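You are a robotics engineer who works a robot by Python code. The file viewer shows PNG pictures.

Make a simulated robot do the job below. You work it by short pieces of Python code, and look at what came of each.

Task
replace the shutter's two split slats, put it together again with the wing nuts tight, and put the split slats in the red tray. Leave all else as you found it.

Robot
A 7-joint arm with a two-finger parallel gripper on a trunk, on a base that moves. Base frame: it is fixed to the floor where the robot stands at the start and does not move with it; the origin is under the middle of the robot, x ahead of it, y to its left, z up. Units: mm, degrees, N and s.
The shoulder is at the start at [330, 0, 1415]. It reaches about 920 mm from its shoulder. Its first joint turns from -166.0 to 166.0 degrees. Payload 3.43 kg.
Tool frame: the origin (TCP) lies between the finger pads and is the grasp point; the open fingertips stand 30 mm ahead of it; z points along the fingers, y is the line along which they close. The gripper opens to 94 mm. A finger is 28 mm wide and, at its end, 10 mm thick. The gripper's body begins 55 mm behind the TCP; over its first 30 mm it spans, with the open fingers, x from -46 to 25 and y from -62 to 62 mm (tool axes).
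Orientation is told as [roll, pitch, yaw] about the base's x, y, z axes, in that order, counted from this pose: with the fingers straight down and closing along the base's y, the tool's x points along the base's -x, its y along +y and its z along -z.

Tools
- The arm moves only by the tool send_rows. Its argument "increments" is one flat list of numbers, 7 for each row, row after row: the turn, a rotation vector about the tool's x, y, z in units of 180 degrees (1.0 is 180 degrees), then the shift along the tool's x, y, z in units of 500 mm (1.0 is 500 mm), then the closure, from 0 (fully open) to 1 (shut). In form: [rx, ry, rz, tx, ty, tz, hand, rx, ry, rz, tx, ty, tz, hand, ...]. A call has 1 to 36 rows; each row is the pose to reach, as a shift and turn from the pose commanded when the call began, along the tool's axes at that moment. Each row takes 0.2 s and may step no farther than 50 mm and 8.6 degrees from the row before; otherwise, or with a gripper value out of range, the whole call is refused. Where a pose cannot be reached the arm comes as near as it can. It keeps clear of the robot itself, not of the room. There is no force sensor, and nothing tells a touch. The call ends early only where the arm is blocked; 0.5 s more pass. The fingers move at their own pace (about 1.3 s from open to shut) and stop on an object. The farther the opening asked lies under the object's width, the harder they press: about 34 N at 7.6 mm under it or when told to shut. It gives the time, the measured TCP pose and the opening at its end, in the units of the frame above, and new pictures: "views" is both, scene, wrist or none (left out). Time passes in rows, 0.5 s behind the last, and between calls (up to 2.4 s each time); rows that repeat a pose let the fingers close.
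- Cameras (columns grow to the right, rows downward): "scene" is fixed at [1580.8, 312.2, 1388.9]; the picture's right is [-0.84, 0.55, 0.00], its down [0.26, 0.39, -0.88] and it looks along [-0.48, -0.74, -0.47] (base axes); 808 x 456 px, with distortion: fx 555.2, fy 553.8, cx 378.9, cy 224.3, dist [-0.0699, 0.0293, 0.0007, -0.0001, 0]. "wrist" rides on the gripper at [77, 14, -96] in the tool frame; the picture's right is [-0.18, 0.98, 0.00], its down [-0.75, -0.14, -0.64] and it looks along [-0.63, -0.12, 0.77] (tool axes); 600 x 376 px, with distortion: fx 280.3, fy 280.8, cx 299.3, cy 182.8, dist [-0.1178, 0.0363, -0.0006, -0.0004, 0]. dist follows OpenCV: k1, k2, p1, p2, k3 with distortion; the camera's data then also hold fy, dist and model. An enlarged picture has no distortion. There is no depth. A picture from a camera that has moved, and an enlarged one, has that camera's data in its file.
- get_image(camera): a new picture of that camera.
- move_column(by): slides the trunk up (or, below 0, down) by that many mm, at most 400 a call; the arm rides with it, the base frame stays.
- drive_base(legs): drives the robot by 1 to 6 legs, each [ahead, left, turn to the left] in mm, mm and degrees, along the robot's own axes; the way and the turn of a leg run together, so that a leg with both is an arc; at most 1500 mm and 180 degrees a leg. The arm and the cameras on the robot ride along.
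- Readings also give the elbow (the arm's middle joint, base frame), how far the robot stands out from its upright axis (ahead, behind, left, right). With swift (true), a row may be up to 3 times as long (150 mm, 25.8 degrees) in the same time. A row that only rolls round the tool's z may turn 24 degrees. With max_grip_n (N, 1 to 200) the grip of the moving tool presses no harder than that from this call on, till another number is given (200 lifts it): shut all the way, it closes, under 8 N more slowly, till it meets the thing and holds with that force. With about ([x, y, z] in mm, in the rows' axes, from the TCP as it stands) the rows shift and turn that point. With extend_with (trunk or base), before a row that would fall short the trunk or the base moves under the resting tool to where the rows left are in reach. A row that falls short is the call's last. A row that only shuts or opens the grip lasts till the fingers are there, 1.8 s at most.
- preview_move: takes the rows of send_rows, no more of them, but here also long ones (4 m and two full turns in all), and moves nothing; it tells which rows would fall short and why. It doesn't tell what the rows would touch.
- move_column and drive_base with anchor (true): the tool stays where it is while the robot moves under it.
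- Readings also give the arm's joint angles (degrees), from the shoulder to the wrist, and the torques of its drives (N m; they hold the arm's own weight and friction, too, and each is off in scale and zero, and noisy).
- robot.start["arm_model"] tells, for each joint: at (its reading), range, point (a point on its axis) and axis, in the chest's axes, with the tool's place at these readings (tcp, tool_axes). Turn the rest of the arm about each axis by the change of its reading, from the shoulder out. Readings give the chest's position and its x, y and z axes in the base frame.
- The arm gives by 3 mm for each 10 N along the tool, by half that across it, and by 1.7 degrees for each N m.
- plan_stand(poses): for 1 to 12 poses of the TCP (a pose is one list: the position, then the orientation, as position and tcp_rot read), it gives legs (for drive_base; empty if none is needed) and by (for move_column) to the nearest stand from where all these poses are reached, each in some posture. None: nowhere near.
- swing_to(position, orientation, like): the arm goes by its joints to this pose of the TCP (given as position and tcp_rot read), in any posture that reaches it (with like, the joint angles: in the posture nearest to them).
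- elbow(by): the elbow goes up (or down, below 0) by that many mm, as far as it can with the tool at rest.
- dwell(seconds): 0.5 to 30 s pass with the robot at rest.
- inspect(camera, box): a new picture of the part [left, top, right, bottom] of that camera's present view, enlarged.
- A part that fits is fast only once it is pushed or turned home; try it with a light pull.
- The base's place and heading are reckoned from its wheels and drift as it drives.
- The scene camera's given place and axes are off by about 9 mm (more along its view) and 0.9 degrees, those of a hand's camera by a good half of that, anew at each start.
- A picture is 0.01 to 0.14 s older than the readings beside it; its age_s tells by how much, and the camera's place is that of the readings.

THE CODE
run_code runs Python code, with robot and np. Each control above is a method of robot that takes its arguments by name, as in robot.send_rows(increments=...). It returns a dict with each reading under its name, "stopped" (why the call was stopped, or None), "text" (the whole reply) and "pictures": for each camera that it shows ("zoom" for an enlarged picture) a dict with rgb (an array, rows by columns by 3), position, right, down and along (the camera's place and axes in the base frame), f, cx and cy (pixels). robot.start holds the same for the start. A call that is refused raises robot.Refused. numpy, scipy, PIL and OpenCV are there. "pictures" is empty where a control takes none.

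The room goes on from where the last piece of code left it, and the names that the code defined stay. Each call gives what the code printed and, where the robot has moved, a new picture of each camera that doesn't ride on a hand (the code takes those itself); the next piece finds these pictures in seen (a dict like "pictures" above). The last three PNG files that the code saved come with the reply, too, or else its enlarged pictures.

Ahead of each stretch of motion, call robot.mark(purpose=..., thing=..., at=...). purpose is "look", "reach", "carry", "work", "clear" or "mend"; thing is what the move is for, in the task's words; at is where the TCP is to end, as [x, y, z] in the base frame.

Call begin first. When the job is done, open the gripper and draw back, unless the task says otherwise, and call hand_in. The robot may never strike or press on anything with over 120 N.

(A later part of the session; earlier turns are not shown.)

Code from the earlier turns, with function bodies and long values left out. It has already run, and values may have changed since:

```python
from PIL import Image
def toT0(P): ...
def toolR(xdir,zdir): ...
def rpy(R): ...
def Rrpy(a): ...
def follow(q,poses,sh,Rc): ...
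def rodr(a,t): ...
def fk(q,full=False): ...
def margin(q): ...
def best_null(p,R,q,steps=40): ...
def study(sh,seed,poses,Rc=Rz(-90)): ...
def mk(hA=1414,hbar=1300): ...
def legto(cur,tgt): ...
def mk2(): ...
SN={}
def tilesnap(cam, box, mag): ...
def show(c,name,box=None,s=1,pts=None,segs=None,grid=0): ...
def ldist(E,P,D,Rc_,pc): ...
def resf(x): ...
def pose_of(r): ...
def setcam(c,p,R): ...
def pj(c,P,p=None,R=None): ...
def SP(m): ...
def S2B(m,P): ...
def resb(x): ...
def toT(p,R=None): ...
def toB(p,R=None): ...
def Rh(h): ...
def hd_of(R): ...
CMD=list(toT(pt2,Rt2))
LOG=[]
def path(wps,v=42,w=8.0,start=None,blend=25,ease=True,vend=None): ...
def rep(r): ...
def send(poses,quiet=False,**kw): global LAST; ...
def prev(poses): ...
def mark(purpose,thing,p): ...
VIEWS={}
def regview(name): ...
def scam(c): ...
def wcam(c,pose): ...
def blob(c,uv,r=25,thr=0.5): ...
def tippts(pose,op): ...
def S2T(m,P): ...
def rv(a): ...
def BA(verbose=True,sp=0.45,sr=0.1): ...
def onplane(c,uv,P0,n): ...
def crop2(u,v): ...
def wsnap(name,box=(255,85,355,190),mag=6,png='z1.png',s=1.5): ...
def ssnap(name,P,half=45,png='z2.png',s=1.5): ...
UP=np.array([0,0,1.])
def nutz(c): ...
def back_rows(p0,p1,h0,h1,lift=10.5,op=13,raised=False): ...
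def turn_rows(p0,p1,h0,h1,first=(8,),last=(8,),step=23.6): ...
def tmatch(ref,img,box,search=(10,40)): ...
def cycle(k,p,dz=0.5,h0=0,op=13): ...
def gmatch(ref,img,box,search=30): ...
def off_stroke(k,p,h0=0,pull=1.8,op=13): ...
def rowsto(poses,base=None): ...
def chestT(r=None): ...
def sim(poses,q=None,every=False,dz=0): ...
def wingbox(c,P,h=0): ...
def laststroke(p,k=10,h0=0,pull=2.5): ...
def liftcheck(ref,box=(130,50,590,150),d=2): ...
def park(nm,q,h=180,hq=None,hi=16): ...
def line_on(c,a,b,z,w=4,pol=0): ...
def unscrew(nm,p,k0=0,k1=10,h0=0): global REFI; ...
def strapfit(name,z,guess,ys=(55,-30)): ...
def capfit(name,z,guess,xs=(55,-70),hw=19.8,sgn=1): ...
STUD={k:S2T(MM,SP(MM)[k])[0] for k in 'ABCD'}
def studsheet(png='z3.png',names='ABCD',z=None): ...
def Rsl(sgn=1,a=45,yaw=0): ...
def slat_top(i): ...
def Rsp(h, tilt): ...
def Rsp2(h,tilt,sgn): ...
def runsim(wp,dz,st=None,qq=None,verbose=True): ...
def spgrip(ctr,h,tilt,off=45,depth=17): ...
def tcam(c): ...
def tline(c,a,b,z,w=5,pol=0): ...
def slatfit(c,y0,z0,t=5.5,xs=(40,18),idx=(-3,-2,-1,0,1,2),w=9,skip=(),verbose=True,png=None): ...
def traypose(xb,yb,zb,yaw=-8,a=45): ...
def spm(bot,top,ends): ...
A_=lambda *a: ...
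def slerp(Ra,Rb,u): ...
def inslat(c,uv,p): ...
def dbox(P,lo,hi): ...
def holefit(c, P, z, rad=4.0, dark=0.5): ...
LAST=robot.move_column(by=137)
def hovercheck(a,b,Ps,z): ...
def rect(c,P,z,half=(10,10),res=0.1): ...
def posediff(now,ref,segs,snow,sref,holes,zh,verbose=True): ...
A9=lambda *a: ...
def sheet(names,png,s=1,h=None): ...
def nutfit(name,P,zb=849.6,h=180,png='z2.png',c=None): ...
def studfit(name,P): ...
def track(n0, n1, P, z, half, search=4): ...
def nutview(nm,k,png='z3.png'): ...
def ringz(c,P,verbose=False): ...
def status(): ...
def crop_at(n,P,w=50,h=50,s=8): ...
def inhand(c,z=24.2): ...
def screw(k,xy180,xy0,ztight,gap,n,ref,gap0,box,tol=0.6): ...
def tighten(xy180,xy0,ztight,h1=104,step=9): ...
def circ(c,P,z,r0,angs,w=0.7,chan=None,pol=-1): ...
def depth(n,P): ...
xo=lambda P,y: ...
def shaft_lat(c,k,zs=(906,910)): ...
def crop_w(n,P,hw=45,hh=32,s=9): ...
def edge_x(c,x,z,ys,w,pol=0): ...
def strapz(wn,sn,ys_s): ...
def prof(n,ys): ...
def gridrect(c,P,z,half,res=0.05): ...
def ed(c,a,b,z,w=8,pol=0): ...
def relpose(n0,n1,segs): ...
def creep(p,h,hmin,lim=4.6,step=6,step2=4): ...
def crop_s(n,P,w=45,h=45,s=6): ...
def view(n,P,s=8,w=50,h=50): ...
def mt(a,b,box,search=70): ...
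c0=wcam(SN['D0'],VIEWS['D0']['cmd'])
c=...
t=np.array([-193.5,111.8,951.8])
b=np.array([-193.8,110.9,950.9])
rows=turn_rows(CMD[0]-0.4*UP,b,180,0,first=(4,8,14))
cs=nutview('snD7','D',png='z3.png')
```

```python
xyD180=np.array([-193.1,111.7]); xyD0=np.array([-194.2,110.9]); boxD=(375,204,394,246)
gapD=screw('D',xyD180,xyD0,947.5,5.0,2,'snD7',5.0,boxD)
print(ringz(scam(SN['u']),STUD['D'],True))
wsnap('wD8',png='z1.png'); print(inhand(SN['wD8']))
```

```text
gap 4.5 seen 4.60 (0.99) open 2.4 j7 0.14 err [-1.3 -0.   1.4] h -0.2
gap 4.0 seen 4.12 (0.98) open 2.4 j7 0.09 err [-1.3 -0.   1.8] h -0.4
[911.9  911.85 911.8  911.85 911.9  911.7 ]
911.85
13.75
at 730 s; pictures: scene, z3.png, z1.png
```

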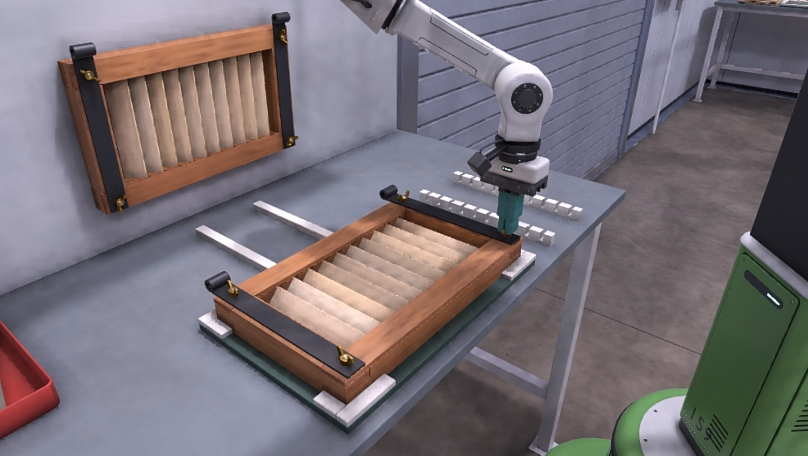

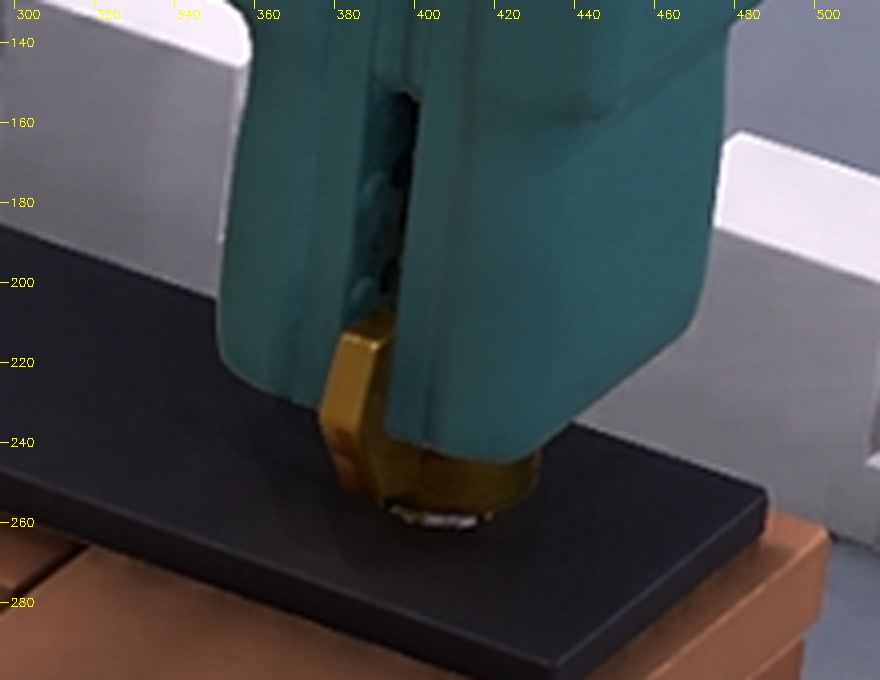

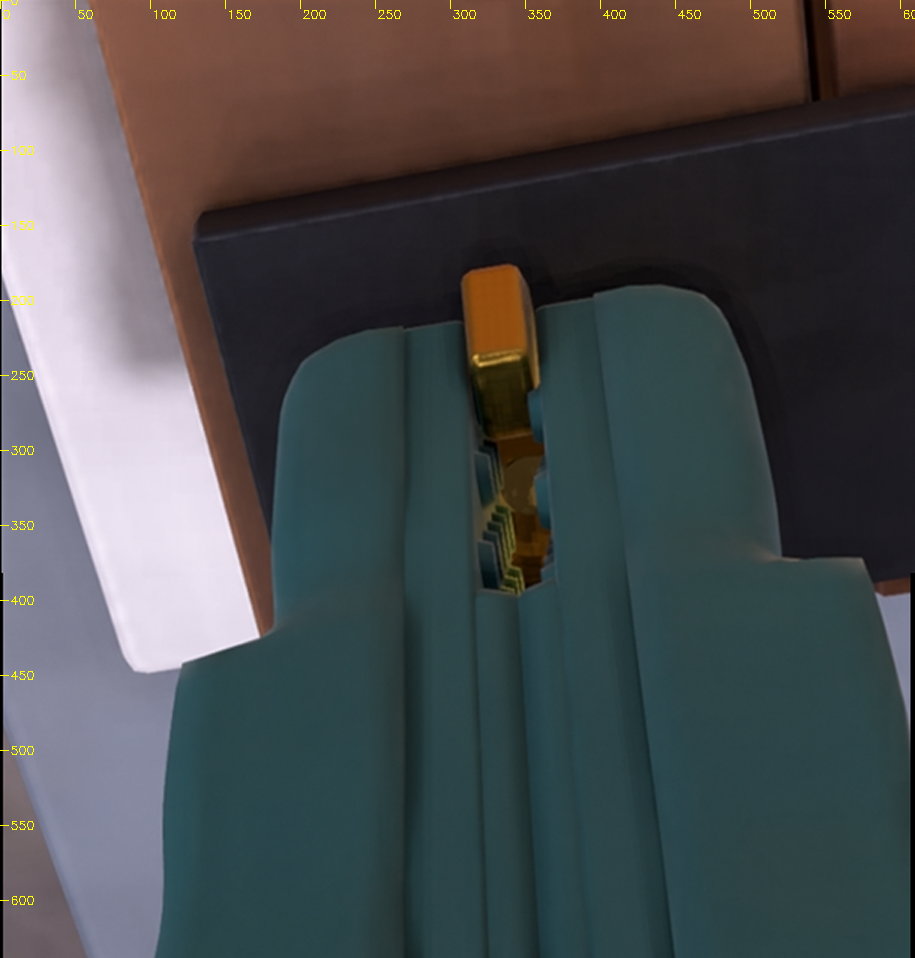

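```python
gapD=screw('D',xyD180,xyD0,947.6,gapD,6,'snD7',5.0,boxD)
print(ringz(scam(SN['u']),STUD['D'],True))
wsnap('wD9',png='z1.png'); print(inhand(SN['wD9']))
```

```text
gap 3.5 seen 3.72 (0.97) open 2.4 j7 0.06 err [-1.4 -0.2  2.7] h -0.4
gap 3.0 seen 3.16 (0.97) open 2.4 j7 0.03 err [-1.6 -0.   2.3] h -0.2
gap 2.5 seen 2.52 (0.97) open 2.4 j7 0.12 err [-0.1  0.1  1.3] h -0.2
gap 2.0 seen 2.20 (0.96) open 2.4 j7 0.16 err [-2.  -0.2  1.3] h -0.2
gap 1.5 seen 1.63 (0.99) open 2.4 j7 0.06 err [-0.5 -0.5  0.6] h -0.5
gap 1.0 seen 0.99 (0.96) open 2.4 j7 0.12 err [-1.2  0.1  1.6] h 0.0
[908.7  908.8  908.6  908.65 908.7  908.65]
908.67
14.65
at 766 s; pictures: scene, z3.png, z1.png
```

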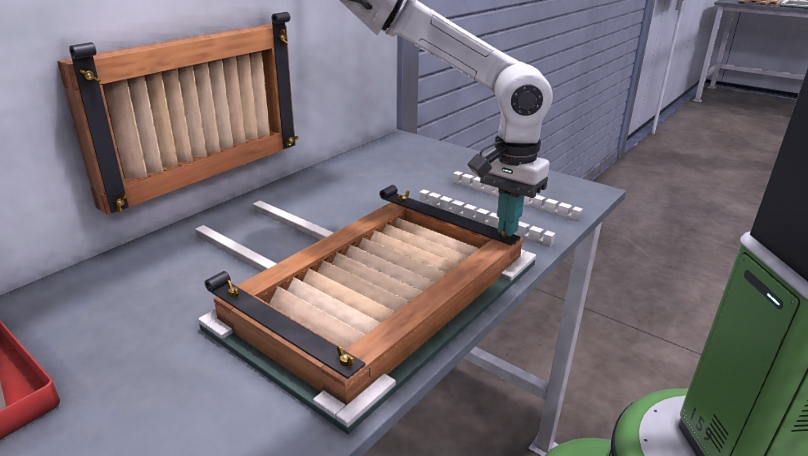

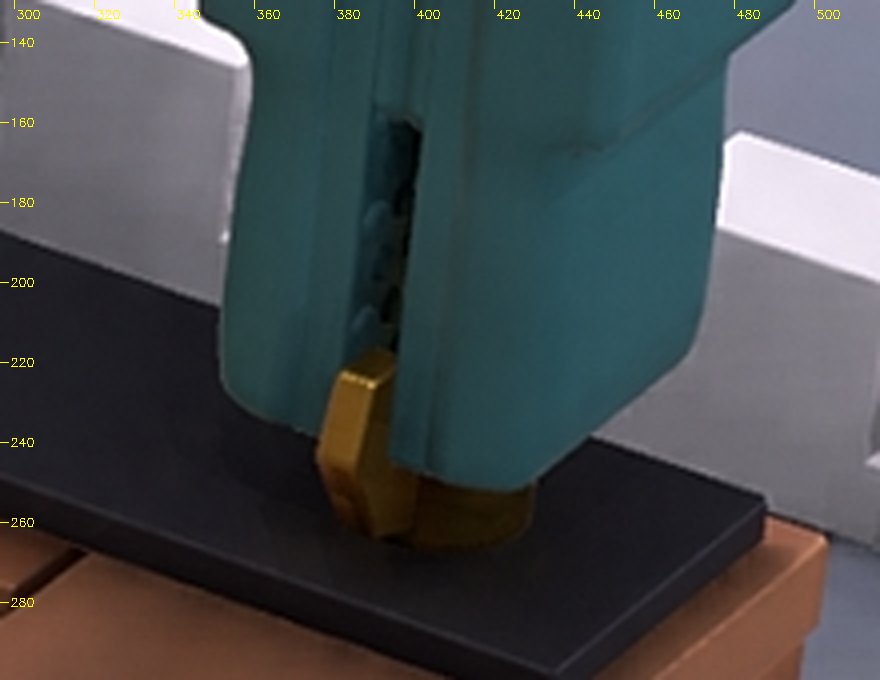

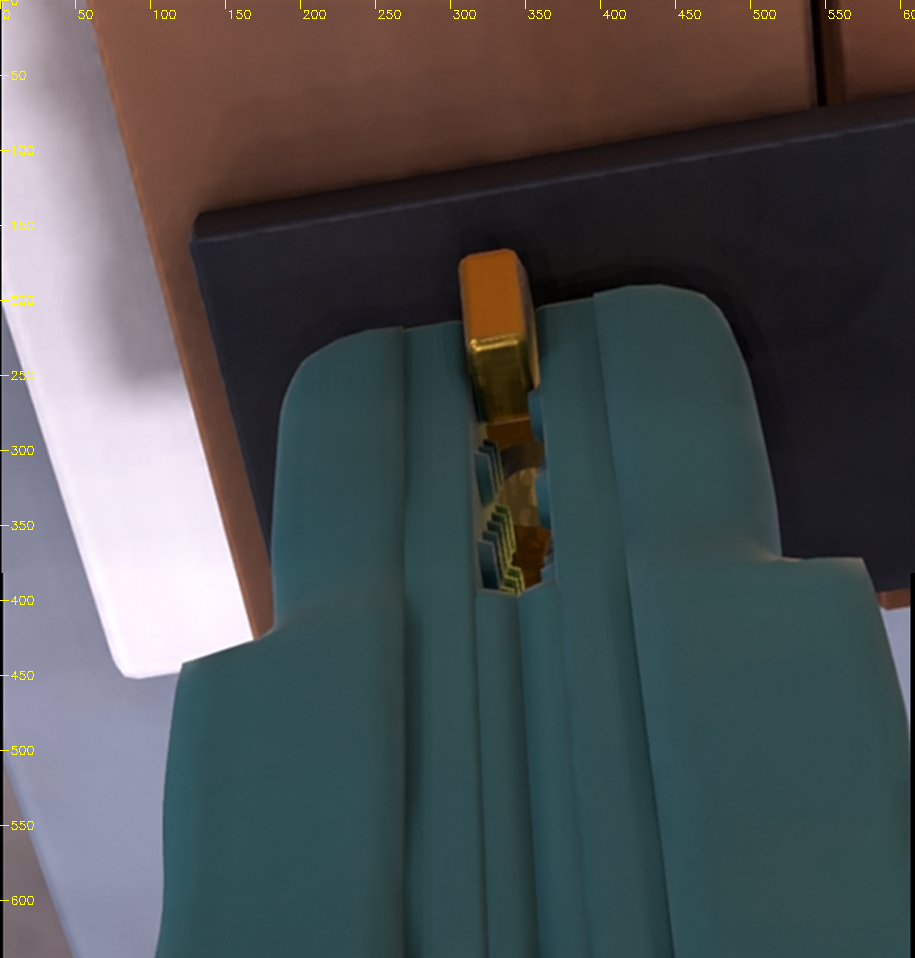

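```python
a=np.r_[xyD180,948.3]; e=np.r_[xyD0,947.7]; p0=CMD[0].copy()
mark('work','wing nut',e)
send([(p0,Rh(0),13)]+back_rows(p0,a,0,180)+[(a,Rh(180),0)]+turn_rows(a,e,180,4),quiet=True); status()
h=4
if LAST['opening']<2.8:
    send([(e,Rh(-1),0),(e,Rh(-6),0)],quiet=True); h=-6; status()
cs=nutview('tD1','D',png='z3.png'); print(ringz(cs,STUD['D'],True))
wsnap('tD1w',png='z1.png'); print(LAST['text'])
```

```text
h cmd 4.0 lag -0.1 open 2.4 j7 0.29 err [ 0.4 -0.8  2.1] q7 -56.9
h cmd -6.0 lag 1.5 open 3.4 j7 0.95 err [ 0.3 -0.8  2.1] q7 -49.8
[908.4  908.35 908.2  908.1  908.15 908.2 ]
908.2
clock: 773.0
position: [946.6, -257.3, 949.8]
tcp_rot: [-0.3, 0.3, -168.8]
opening: 3.4
joint angles: [32.4, 84.0, 146.7, 136.2, -39.4, -59.9, -49.8]
joint torques: [1.12, 13.56, -3.46, 2.42, 0.3, -0.21, 0.95]
elbow: [1129.3, -459.3, 1345.6]
joints allow a turn about the tool's z of: [220.0, -210.0]
trunk travel left (down, up): [-608.0, 2.0]
robot x, y, heading: [715.9, 58.7, -32.3]
stands out: [706.0, 450.0, 319.0, 331.0]
chest position: [992.5, -119.0, 1415.1]
chest axes: [[0.8443, -0.5359, -0.0001], [0.5359, 0.8443, 0.0], [0.0001, 0.0, 1.0]]
at 773 s; pictures: scene, z3.png, z1.png
```

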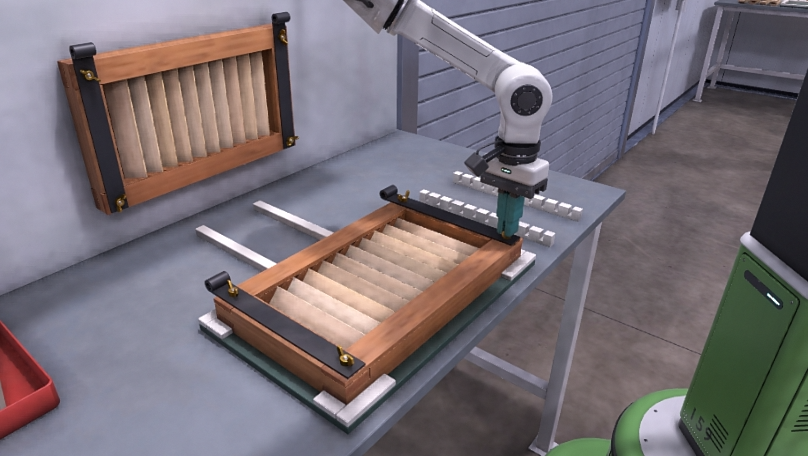

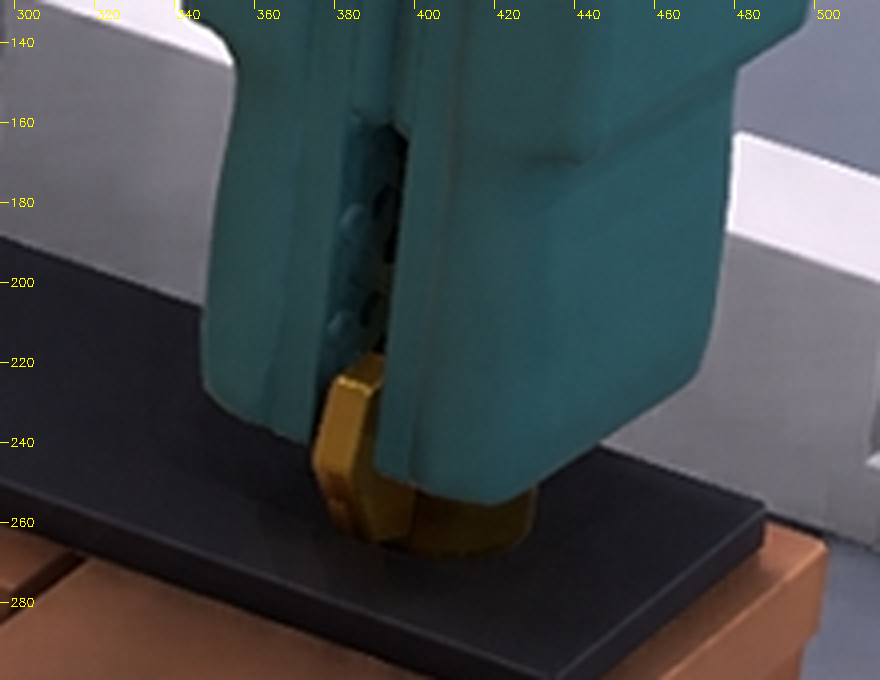

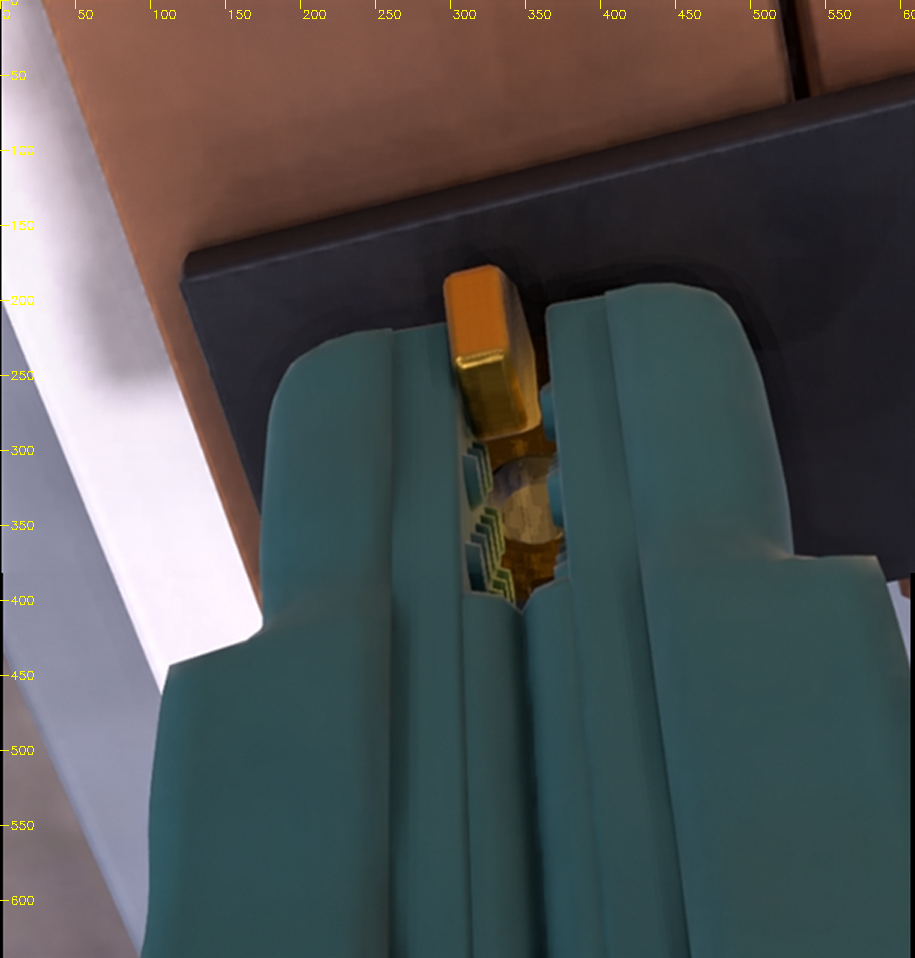

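```python
for k,ns in (('B',['s2','sB0','snB5','snB6','snB7','tB1','tB2','cB2']),('A',['s2','sA0','snA5','snA6','snA7','tA0','tA1','tA2','cA2']),('D',['s2','sD0','snD6','snD7','tD1']),('C',['s2','snC7','tC1','tC2'])):
    print(k,[(n,ringz(scam(SN[n]),STUD[k])) for n in ns])
sheet([crop_s(n,STUD['B'],w=60,h=70,s=3) for n in ['s2','snB5','snB6','snB7','tB1']],'z1.png',1)
sheet([crop_s(n,STUD['A'],w=60,h=70,s=3) for n in ['s2','snA5','snA6','snA7','tA0']],'z2.png',1)
for n in ['nA5','nA6','nA7','tA0w','nB5']: print(n,VIEWS[n]['cmd'][0],round(hd_of(VIEWS[n]['cmd'][1])))
```

```text
B [('s2', 908.3), ('sB0', 907.92), ('snB5', 921.07), ('snB6', 913.22), ('snB7', 912.92), ('tB1', 908.25), ('tB2', 908.32), ('cB2', 909.02)]
A [('s2', 908.5), ('sA0', 908.27), ('snA5', 918.0), ('snA6', 913.72), ('snA7', 913.25), ('tA0', 908.47), ('tA1', 908.6), ('tA2', 908.77), ('cA2', 908.77)]
D [('s2', 908.1), ('sD0', 908.17), ('snD6', 913.1), ('snD7', 912.72), ('tD1', 908.2)]
C [('s2', 908.37), ('snC7', 912.55), ('tC1', 908.57), ('tC2', 908.82)]
nA5 [ 202.9 -108.   960.1] 180
nA6 [ 202.9 -109.1  951.6] 180
nA7 [ 202.  -109.7  952. ] 0
tA0w [ 201.9 -109.5  947.6] 70
nB5 [202.4 111.2 961. ] 180
at 773 s; pictures: z1.png, z2.png
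```

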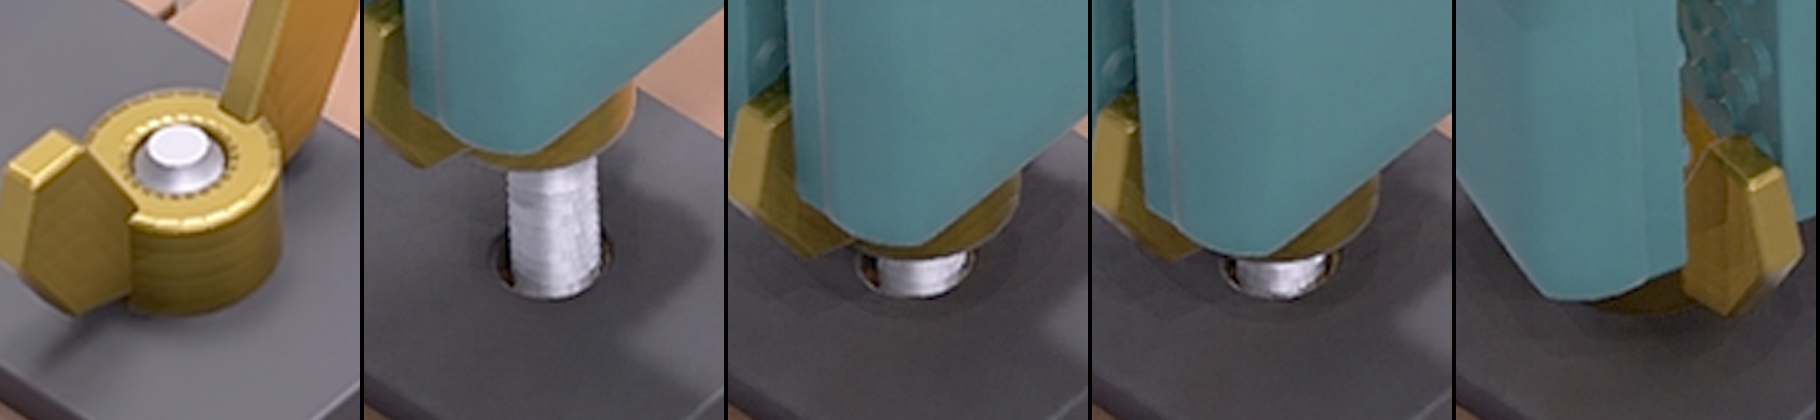

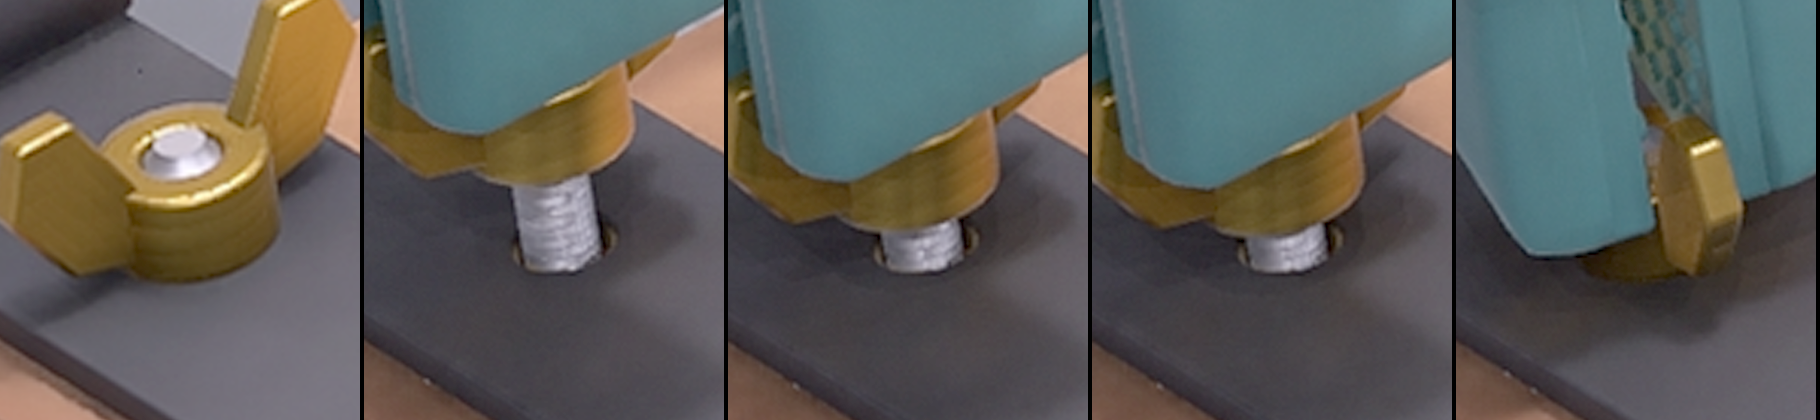

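```python
for i,L in enumerate(LOG):
    if 12<=i<=19 or 31<=i<=40 or 52<=i<=56 or 68<=i<=73 or 124<=i<=141 or 152<=i<=158 or 174<=i<=186:
        r=L[3]; p=L[0]; e=toT(*pose_of(r)); print(i,r['clock'],p.round(1),'h %.1f'%(hd_of(L[1])),(e[0]-p).round(1),'cmd',round(L[2],1),'open',r['opening'])
```

```text
12 73.0 [-194.5 -108.5  952. ] h 0.0 [ 0.1 -0.   2.2] cmd 13 open 13.3
13 78.7 [-194.5 -108.5  952.5] h 0.0 [-0.3  0.8  2.9] cmd 13 open 13.3
14 81.7 [-194.5 -108.5  954.8] h 180.0 [ 0.8 -0.3 -0.5] cmd 0 open 2.5
15 87.8 [-194.5 -108.5  955.3] h 180.0 [ 1.6 -0.4  0.8] cmd 0 open 2.5
16 88.5 [-194.5 -108.5  957.3] h 180.0 [-0.4 -0.9  0.6] cmd 0 open 2.5
17 91.0 [-272.  -108.   890.3] h 180.0 [-0.6 -0.7  1. ] cmd 0.0 open 2.5
18 92.8 [-272.  -108.   920.3] h 180.0 [ 1.4 -2.9  1.2] cmd 16 open 16.4
19 95.9 [-194.6  110.3  962. ] h 0.0 [ 0.2 -0.4  0.3] cmd 14.0 open 14.1
31 158.3 [-193.4  110.6  955.6] h 180.0 [ 0.6 -0.5  1.4] cmd 0 open 2.3
32 159.0 [-193.4  110.6  957.6] h 180.0 [-0.7 -1.4  1.6] cmd 0 open 2.3
33 161.4 [-272.   108.   889.4] h 180.0 [-0.4 -0.4  0.4] cmd 0.0 open 2.3
34 163.4 [-272.   108.   919.4] h 180.0 [ 0.3 -0.6  1.9] cmd 16 open 16.1
35 166.5 [-194.4  -43.   945.6] h 89.8 [ 1.8 -0.6  1. ] cmd 37.0 open 37.3
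36 168.1 [-194.9  -43.   933.4] h 89.9 [ 2.  -0.1  2.2] cmd 0 open 32.1
37 169.6 [-194.9  -43.   955.4] h 89.9 [-0.   0.6  0.5] cmd 0 open 32.0
38 172.9 [-378.5  -43.   879. ] h 89.9 [ 0.1 -1.1  1.2] cmd 0.0 open 32.0
39 174.4 [-378.5  -43.   911. ] h 89.9 [-1.2 -1.1  1.9] cmd 40 open 39.7
40 178.5 [ 200.3 -109.9  961.6] h 0.0 [-0.9  0.3  1.9] cmd 14.0 open 13.9
52 240.5 [ 201.9 -109.5  955.5] h 180.0 [0.8 0.2 0.4] cmd 0 open 2.3
53 241.0 [ 201.9 -109.5  957.5] h 180.0 [-1.9  0.6  0.5] cmd 0 open 2.3
54 243.3 [ 282.  -108.   889.4] h 180.0 [ 1.6 -0.4  1.5] cmd 0.0 open 2.3
55 245.0 [ 282.  -108.   919.4] h 180.0 [-0.3 -0.6  1.1] cmd 16 open 16.3
56 248.1 [201.8 109.9 961.5] h 0.0 [0.2 0.4 1.4] cmd 14.0 open 14.5
68 310.6 [201.5 110.3 955.5] h 180.0 [-0.4  0.1  0.6] cmd 0 open 2.4
69 311.1 [201.5 110.3 957.5] h 180.0 [0.9 0.1 1.1] cmd 0 open 2.4
70 313.4 [282.  108.  889.4] h 180.0 [1.8 0.5 1.1] cmd 0.0 open 2.4
71 315.3 [282.  108.  919.4] h 180.0 [ 1.5 -0.3  1.4] cmd 16 open 16.4
72 318.4 [201.  -43.  945.4] h 89.9 [-0.5  0.4  0.7] cmd 37.0 open 37.5
73 319.8 [202.2 -43.  933.3] h 90.0 [ 0.6 -0.4  1.5] cmd 0 open 31.4
124 443.4 [   2.9 -108.4  938.7] h -0.0 [-0.7 -0.3  0.6] cmd 0 open 39.0
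125 444.6 [   2.9 -108.7  927.1] h -0.0 [-0.4 -0.4  5.7] cmd 0 open 39.0
126 445.9 [   2.9 -109.2  927.4] h -0.2 [-1.4  0.1  1.1] cmd 0 open 39.0
127 447.1 [   2.9 -109.2  935. ] h -0.2 [-1.2  0.5  1.2] cmd 48.0 open 48.2
128 450.9 [345. -43. 911.] h 90.0 [0.2 0.2 2.2] cmd 40.0 open 40.1
129 452.7 [345.5 -42.6 878.8] h 90.0 [-1.4  0.6  1.7] cmd 0 open 31.8
130 455.4 [202.2 -43.  955.3] h 90.0 [-0.8 -1.9  2.6] cmd 0.0 open 31.8
131 456.1 [202.7 -41.2 948.3] h 90.0 [ 0.4 -2.4  1.2] cmd 0 open 31.8
132 457.7 [202.3 -41.3 933.3] h 90.0 [ 0.3 -0.8  2.8] cmd 0 open 31.8
133 459.2 [203.  -41.9 952.1] h 90.0 [-1.3  0.1  1.1] cmd 38.0 open 37.6
134 462.9 [ 282.  -108.   919.4] h 180.0 [-1.6  0.7  1.6] cmd 15.0 open 15.5
135 464.7 [ 288.2 -159.5  907.8] h 180.0 [-0.2 -2.4  0.6] cmd 13.0 open 12.9
136 466.1 [ 287.5 -159.8  889.8] h 180.0 [-0.6 -0.2  0.3] cmd 0 open 2.6
137 468.6 [ 227.9 -109.5  964.5] h 180.0 [-1.6 -1.7  0.8] cmd 0.0 open 2.3
138 469.9 [ 202.9 -108.   960.1] h 180.0 [-0.7 -0.7  0.1] cmd 0 open 2.3
139 470.9 [ 202.9 -109.1  951.6] h 180.0 [-2.5 -0.7  4. ] cmd 0 open 2.3
140 473.5 [ 202.  -109.7  952. ] h 0.0 [-1.3 -0.2  3.1] cmd 0 open 2.3
141 479.5 [ 201.7 -109.6  951.9] h 0.0 [1.1 0.4 0.8] cmd 0 open 2.3
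152 534.6 [ 201.9 -109.5  962.6] h 78.0 [-1.2 -0.1  0.3] cmd 14 open 14.6
153 538.7 [282.  108.  909.8] h 180.0 [-0.4 -0.6  1.1] cmd 13.0 open 13.5
154 540.3 [283.7 108.2 888.8] h 180.0 [-0.8 -0.4  1.5] cmd 0 open 2.3
155 542.5 [227.5 110.3 964.5] h 180.0 [-1.4 -1.5  2.6] cmd 0.0 open 2.3
156 543.8 [202.4 111.2 961. ] h 180.0 [ 0.5 -0.9  2.5] cmd 0 open 2.3
157 545.1 [201.9 111.9 952. ] h 180.0 [-0.8 -0.4  2. ] cmd 0 open 2.3
158 547.8 [201.5 110.6 951.8] h 0.0 [-0.4 -0.   2.2] cmd 0 open 2.3
174 612.5 [201.6 111.1 963.8] h 78.0 [-0.9 -2.4  1.1] cmd 16 open 16.4
175 616.6 [-378.5  -43.   911. ] h 89.9 [ 1.5 -1.3  2.5] cmd 40.0 open 39.4
176 618.7 [-378.7  -42.4  878.6] h 89.8 [-0.3 -0.8  3. ] cmd 0 open 31.8
177 621.6 [-194.9  -43.   955.4] h 89.9 [ 1.2  0.1 -0.5] cmd 0.0 open 31.8
178 623.2 [-195.2  -43.2  941.4] h 90.0 [-0.4 -1.2  1. ] cmd 0 open 31.8
179 624.0 [-194.7  -42.1  938.4] h 90.0 [-0.3 -2.6  2.4] cmd 0 open 31.8
180 624.9 [-194.3  -42.1  933.1] h 90.0 [-0.2 -0.6  4.8] cmd 0 open 31.8
181 626.0 [-194.3  -42.1  951.4] h 90.0 [-0.6 -0.2  0.5] cmd 39 open 38.8
182 629.6 [-274.  -107.4  908.8] h 180.0 [-1.9 -1.6  1.7] cmd 13.0 open 13.1
183 631.3 [-272.6 -107.4  888.8] h 180.0 [-0.8 -1.4  1.9] cmd 0 open 2.5
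184 633.6 [-194.8 -108.6  962. ] h 180.0 [ 1.  -0.4  1. ] cmd 0.0 open 2.5
185 634.2 [-193.1 -107.   960.5] h 180.0 [ 0.6 -2.5  1.6] cmd 0 open 2.5
186 635.3 [-193.5 -106.8  952. ] h 180.0 [-0.6 -1.8  1.8] cmd 0 open 2.5
at 773 s; pictures: none, as the robot has not moved
```

```python
def has(n,P):
    c=scam(SN[n]); u=pj(c,P)[0]; H,W=c['rgb'].shape[:2]; return 30<u[0]<W-30 and 30<u[1]<H-30
cands=[n for n in SN if n[0] in 'stc' and np.linalg.norm(np.array(SN[n]['position'])-np.array(SN['s2']['position']))<1]
print([n for n in cands if has(n,STUD['D'])])
PD=STUD['D']-[0,0,6]
sheet([crop_s(n,PD,w=35,h=40,s=5) for n in ['sXD','sXD2','sX7','snD0','snD2','snD5'] if has(n,STUD['D'])],'z1.png',0.9)
```

```text
['s2', 'sD0', 'sS2', 'stD', 'sL3', 'sOpen', 'sU0', 'sU2', 'sU3', 'sU4', 'sU5', 'sV0', 'sAll', 'sX2', 'sX3', 'sX4', 'sX5', 'sXD', 'sXD2', 'sX7', 'sY0', 'snD0', 'snD2', 'snD5', 'snD6', 'snD7', 'tD1']
at 773 s; pictures: z1.png
```

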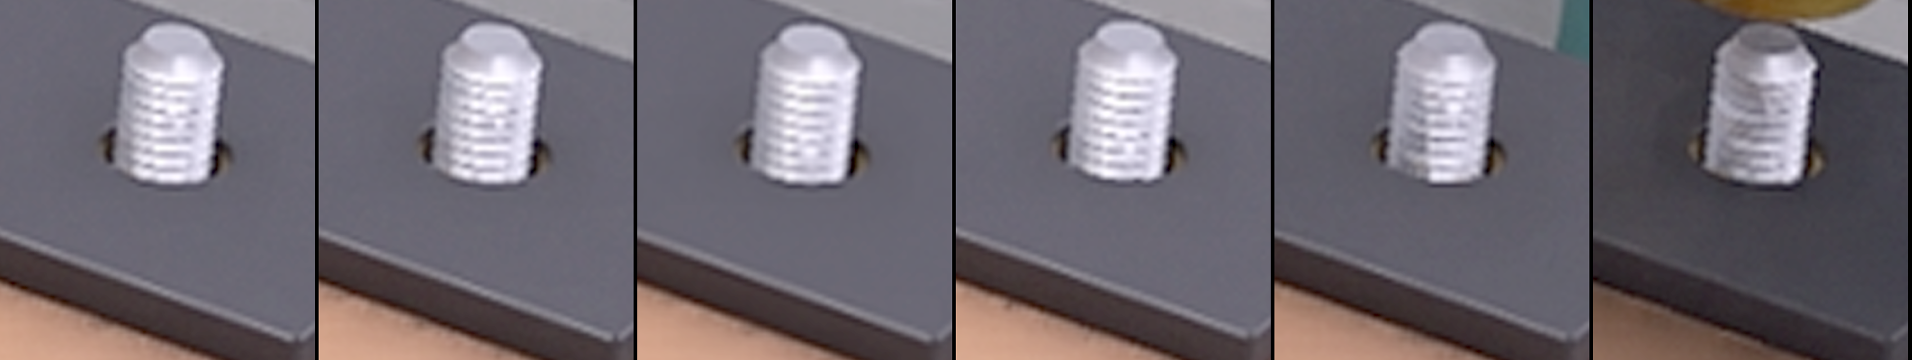

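```python
print([n for n in cands if has(n,STUD['B'])]); print([n for n in cands if has(n,STUD['A'])]); print([n for n in cands if has(n,STUD['C'])])
PB=STUD['B']-[0,0,6]
ns=[n for n in ['sW3','sW4','sAll','snB5','snB6','snB7'] if has(n,STUD['B'])]; print(ns)
sheet([crop_s(n,PB,w=35,h=50,s=5) for n in ns],'z1.png',0.9)
ns=[n for n in ['sW2','sW3','sW4','sAll','snA3','snA5','snA6','snA7'] if has(n,STUD['A'])]; print(ns)
sheet([crop_s(n,STUD['A']-[0,0,6],w=35,h=50,s=5) for n in ns],'z2.png',0.8)
ns=[n for n in ['sX4','sX5','sXC','sXC2','sX7','sY0','sY1'] if has(n,STUD['C'])]; print(ns)
sheet([crop_s(n,STUD['C']-[0,0,6],w=35,h=50,s=5) for n in ns],'z3.png',0.8)
```

```text
['s2', 'sB0', 'seB', 'sT2', 'stB', 'sL3', 'sOpen', 'sU0', 'sU2', 'sU3', 'sU4', 'sU5', 'sV0', 'sW2', 'sW3', 'sW4', 'sAll', 'snB5', 'snB6', 'snB7', 'tB1', 'tB2', 'sX0', 'sY1', 'cB', 'cB2']
['s2', 'sA0', 'seA', 'sT0', 'sT1', 'sT2', 'stA', 'sK2', 'sK3', 'sOpen', 'sU1', 'sV2', 'sV3', 'sV4', 'sV5', 'sV6', 'sV7', 'sW2', 'sW3', 'sW4', 'sAll', 'snA3', 'snA5', 'snA6', 'snA7', 'tA0', 'tA1', 'tA2', 'sX0', 'cA', 'cA2']
['s2', 's4', 's5', 's6', 's7', 's8', 'sk1', 'sk2', 'sk3', 'sk4', 'sk5', 'sk6', 'sk7', 'sk8', 'spC', 'sS0', 'sS1', 'sS2', 'stC', 'sK2', 'sK3', 'sOpen', 'sH4', 'sM2', 'sM3', 'sM4', 'sU0', 'sV2', 'sV3', 'sV4', 'sV5', 'sV6', 'sV7', 'sAll', 'sX2', 'sX3', 'sX4', 'sX5', 'sXC', 'sXC2', 'sX7', 'snC5', 'snC7', 'tC1', 'tC2', 'tC3', 'tC4', 'tC5', 'tC6', 'cC2']
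['sW3', 'sW4', 'sAll', 'snB5', 'snB6', 'snB7']
['sW2', 'sW3', 'sW4', 'sAll', 'snA3', 'snA5', 'snA6', 'snA7']
['sX4', 'sX5', 'sXC', 'sXC2', 'sX7']
at 773 s; pictures: z1.png, z3.png
```

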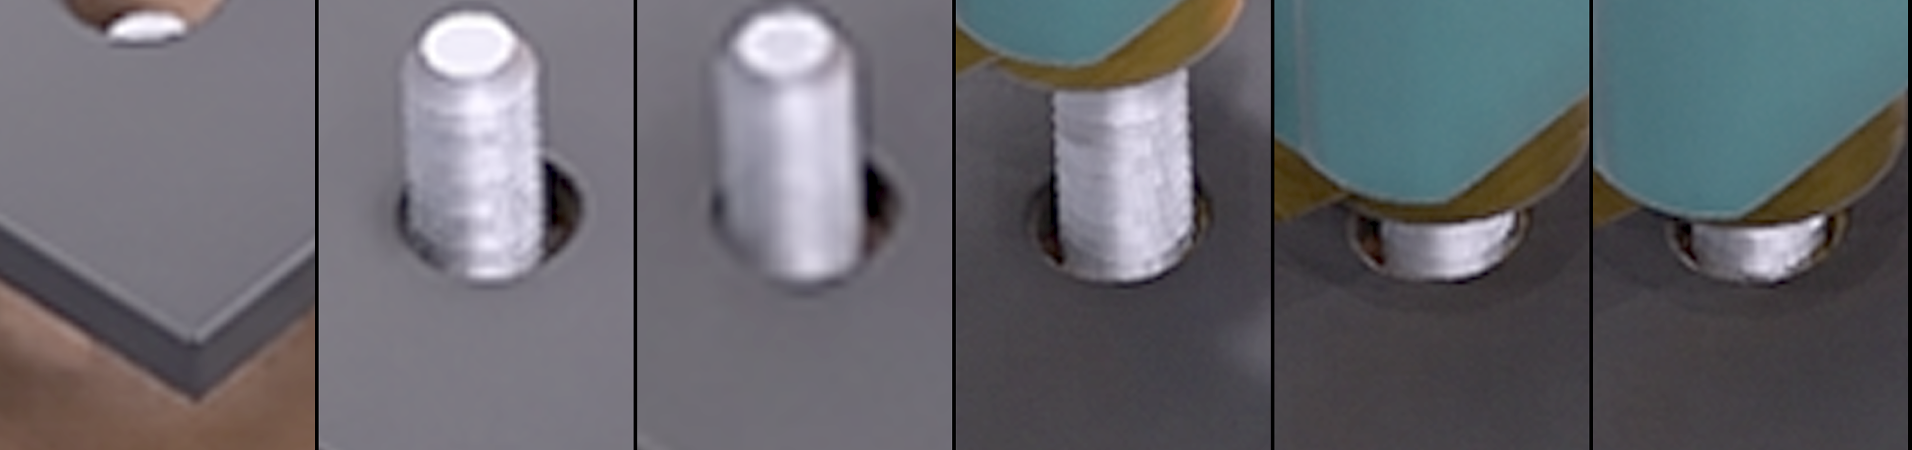

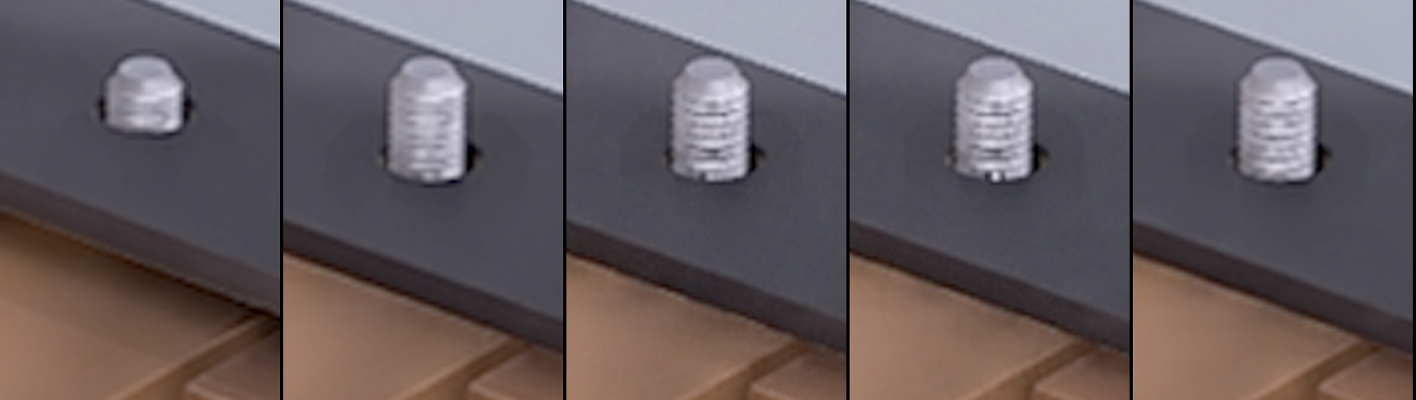

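```python
hvD=np.array([-194.6,110.6,962.0]); eD=CMD[0].copy()
mark('clear','wing nut',hvD)
send([(eD,Rh(-3),14),(eD+6*UP,Rh(-1.5),14),(hvD,Rh(0),14)])
wsnap('tD2w',box=(250,60,350,170),png=None)
ims=[depth(n,STUD['D']) for n in ('D0','tD2w')]
Image.fromarray(np.hstack(ims)).save('z2.png')
print(SN['D0']['f'],SN['tD2w']['f'])
sheet([rect(wcam(SN[n],VIEWS[n]['cmd']),STUD['D'][:2],923,half=(20,10),res=0.05) for n in ('D0','tD2w')],'z1.png',1)
nutview('tD2','D',png=None); nutview('cC3','C',png=None); nutview('cB3','B',png=None); nutview('cA3','A',png=None)
sheet([crop_s(n,STUD[k],w=50,h=50,s=4) for n,k in [('s2','D'),('tD2','D'),('s2','C'),('cC3','C')]],'z3.png',1)
```

```text
t 774.1 cmd [-194.6  110.6  962. ] h 0.0 err [-0.5 -0.9  1. ] [ 0.3 -0.  -0.2] open 13.7 q [30.3, 84.9, 144.7, 138.0, -41.1, -61.4, -52.0] tq [0.15, 12.52, -2.1, 2.83, -0.73, -0.07, 0.0] el [ -59. -133. 1350.] chest z 1414.9 
D0 stud [-193.32  110.59    1.97] 0.018 52 ring [-193.97  110.64    6.77] 0.01 64 along -0.653 across -0.014 dz 1.20
tD2w stud [-193.92  111.99    1.98] 0.022 55 ring [-194.59  112.02    6.78] 0.011 64 along -0.670 across -0.032 dz 1.22
1681.8000000000002 1681.8000000000002
at 774 s; pictures: scene, z2.png, z1.png, z3.png
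```

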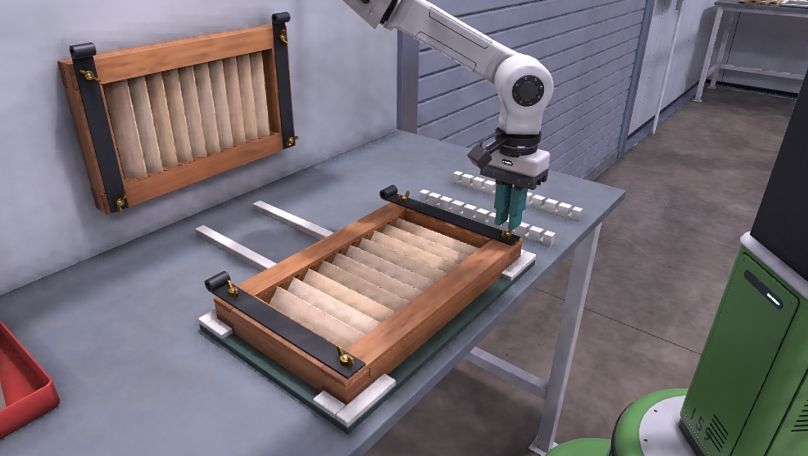

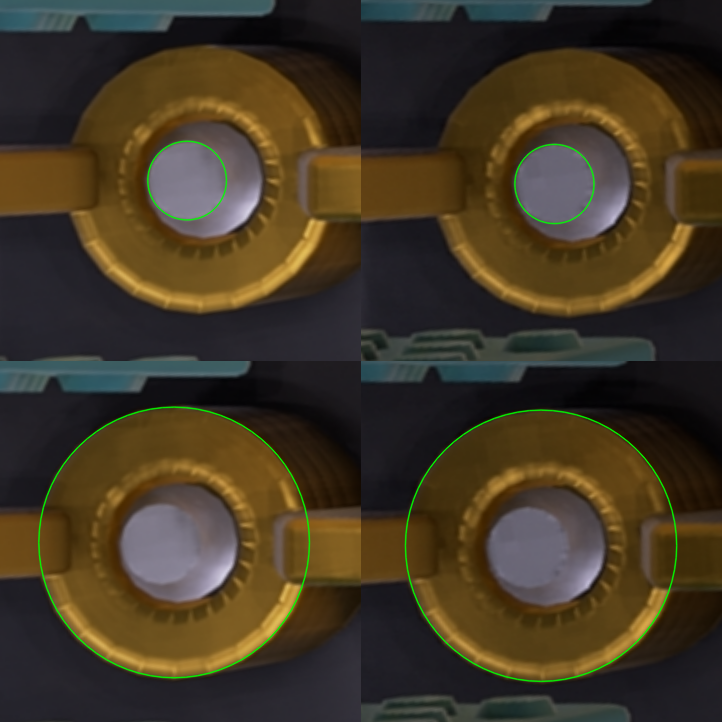

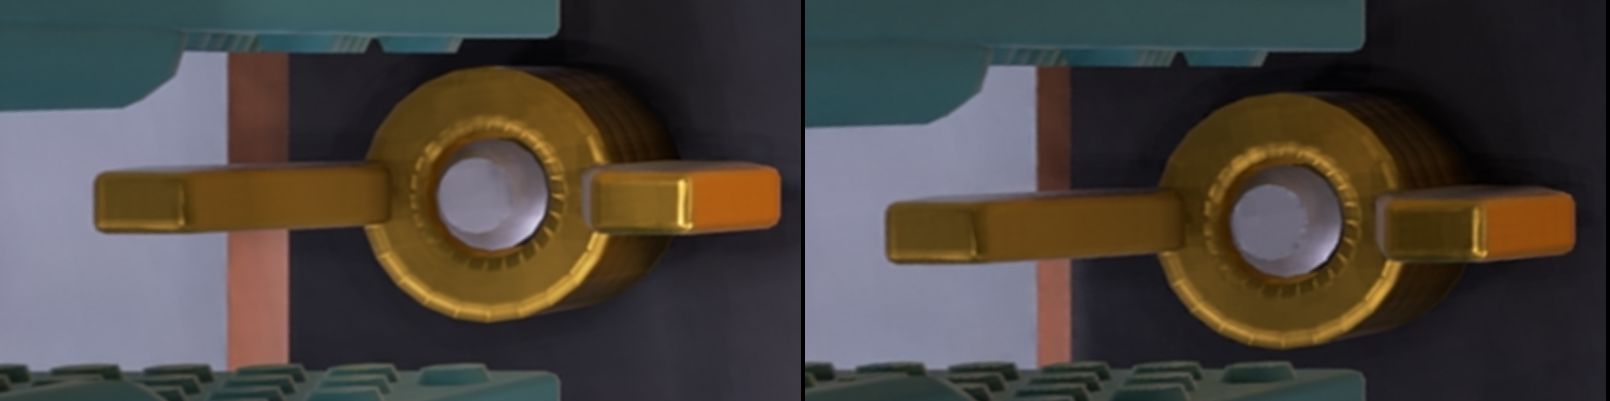

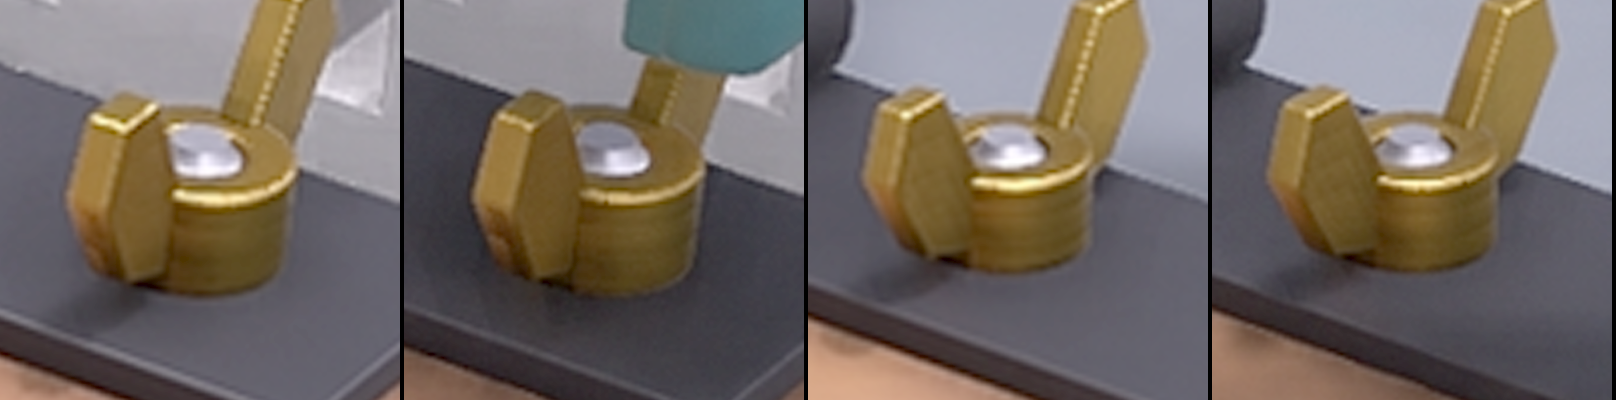

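```python
hvB=np.array([201.4,110.8,963.5])
wps=[(np.array([-170,110.6,975.]),Rh(6),14),(np.array([175,110.8,975.]),Rh(72),14),(hvB,Rh(77),14)]
rows=path(wps); prev(rows)
mark('reach','wing nut',np.r_[hvB[:2],947.6])
send(rows)
wsnap('tB3w',box=(250,60,350,170)); depth('tB3w',STUD['B']); nutfit('tB3w',STUD['B'][:2],zb=907.3,h=77,png='z2.png'); print(LAST['text'])
```

```text
11 rows: every row is in reach
t 779.1 cmd [201.4 110.8 963.5] h 77.0 err [-1.9  0.1  0.9] [-0.2  0.2  0.1] open 13.7 q [-86.8, 72.2, 116.9, 111.0, -62.8, -72.8, 22.1] tq [-0.54, 14.1, -6.56, 1.82, -0.95, -0.01, 0.06] el [ 182.  421. 1283.] chest z 1411.7 
tB3w stud [203.34 109.64   1.98] 0.01 60 ring [202.69 109.05   6.33] 0.041 54 along -0.743 across 0.460 dz 1.36
tB3w ring [203.18 109.85] 6.47 hole [203.18 109.31] 3.23 wings [-0.53 -0.04] h 76.0
clock: 779.1
position: [1325.2, -150.4, 964.4]
tcp_rot: [-0.2, -0.2, -87.2]
opening: 13.7
joint angles: [-86.8, 72.2, 116.9, 111.0, -62.8, -72.8, 22.1]
joint torques: [-0.54, 14.1, -6.56, 1.82, -0.95, -0.01, 0.06]
elbow: [1224.8, 143.5, 1283.3]
joints allow a turn about the tool's z of: [80.0, -240.0]
trunk travel left (down, up): [-608.0, 2.0]
robot x, y, heading: [715.9, 58.7, -32.3]
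stands out: [713.0, 450.0, 424.0, 331.0]
chest position: [994.2, -119.1, 1411.7]
chest axes: [[0.8443, -0.5359, -0.0001], [0.5359, 0.8443, -0.0002], [0.0002, 0.0002, 1.0]]
at 779 s; pictures: scene, z1.png, z2.png
```

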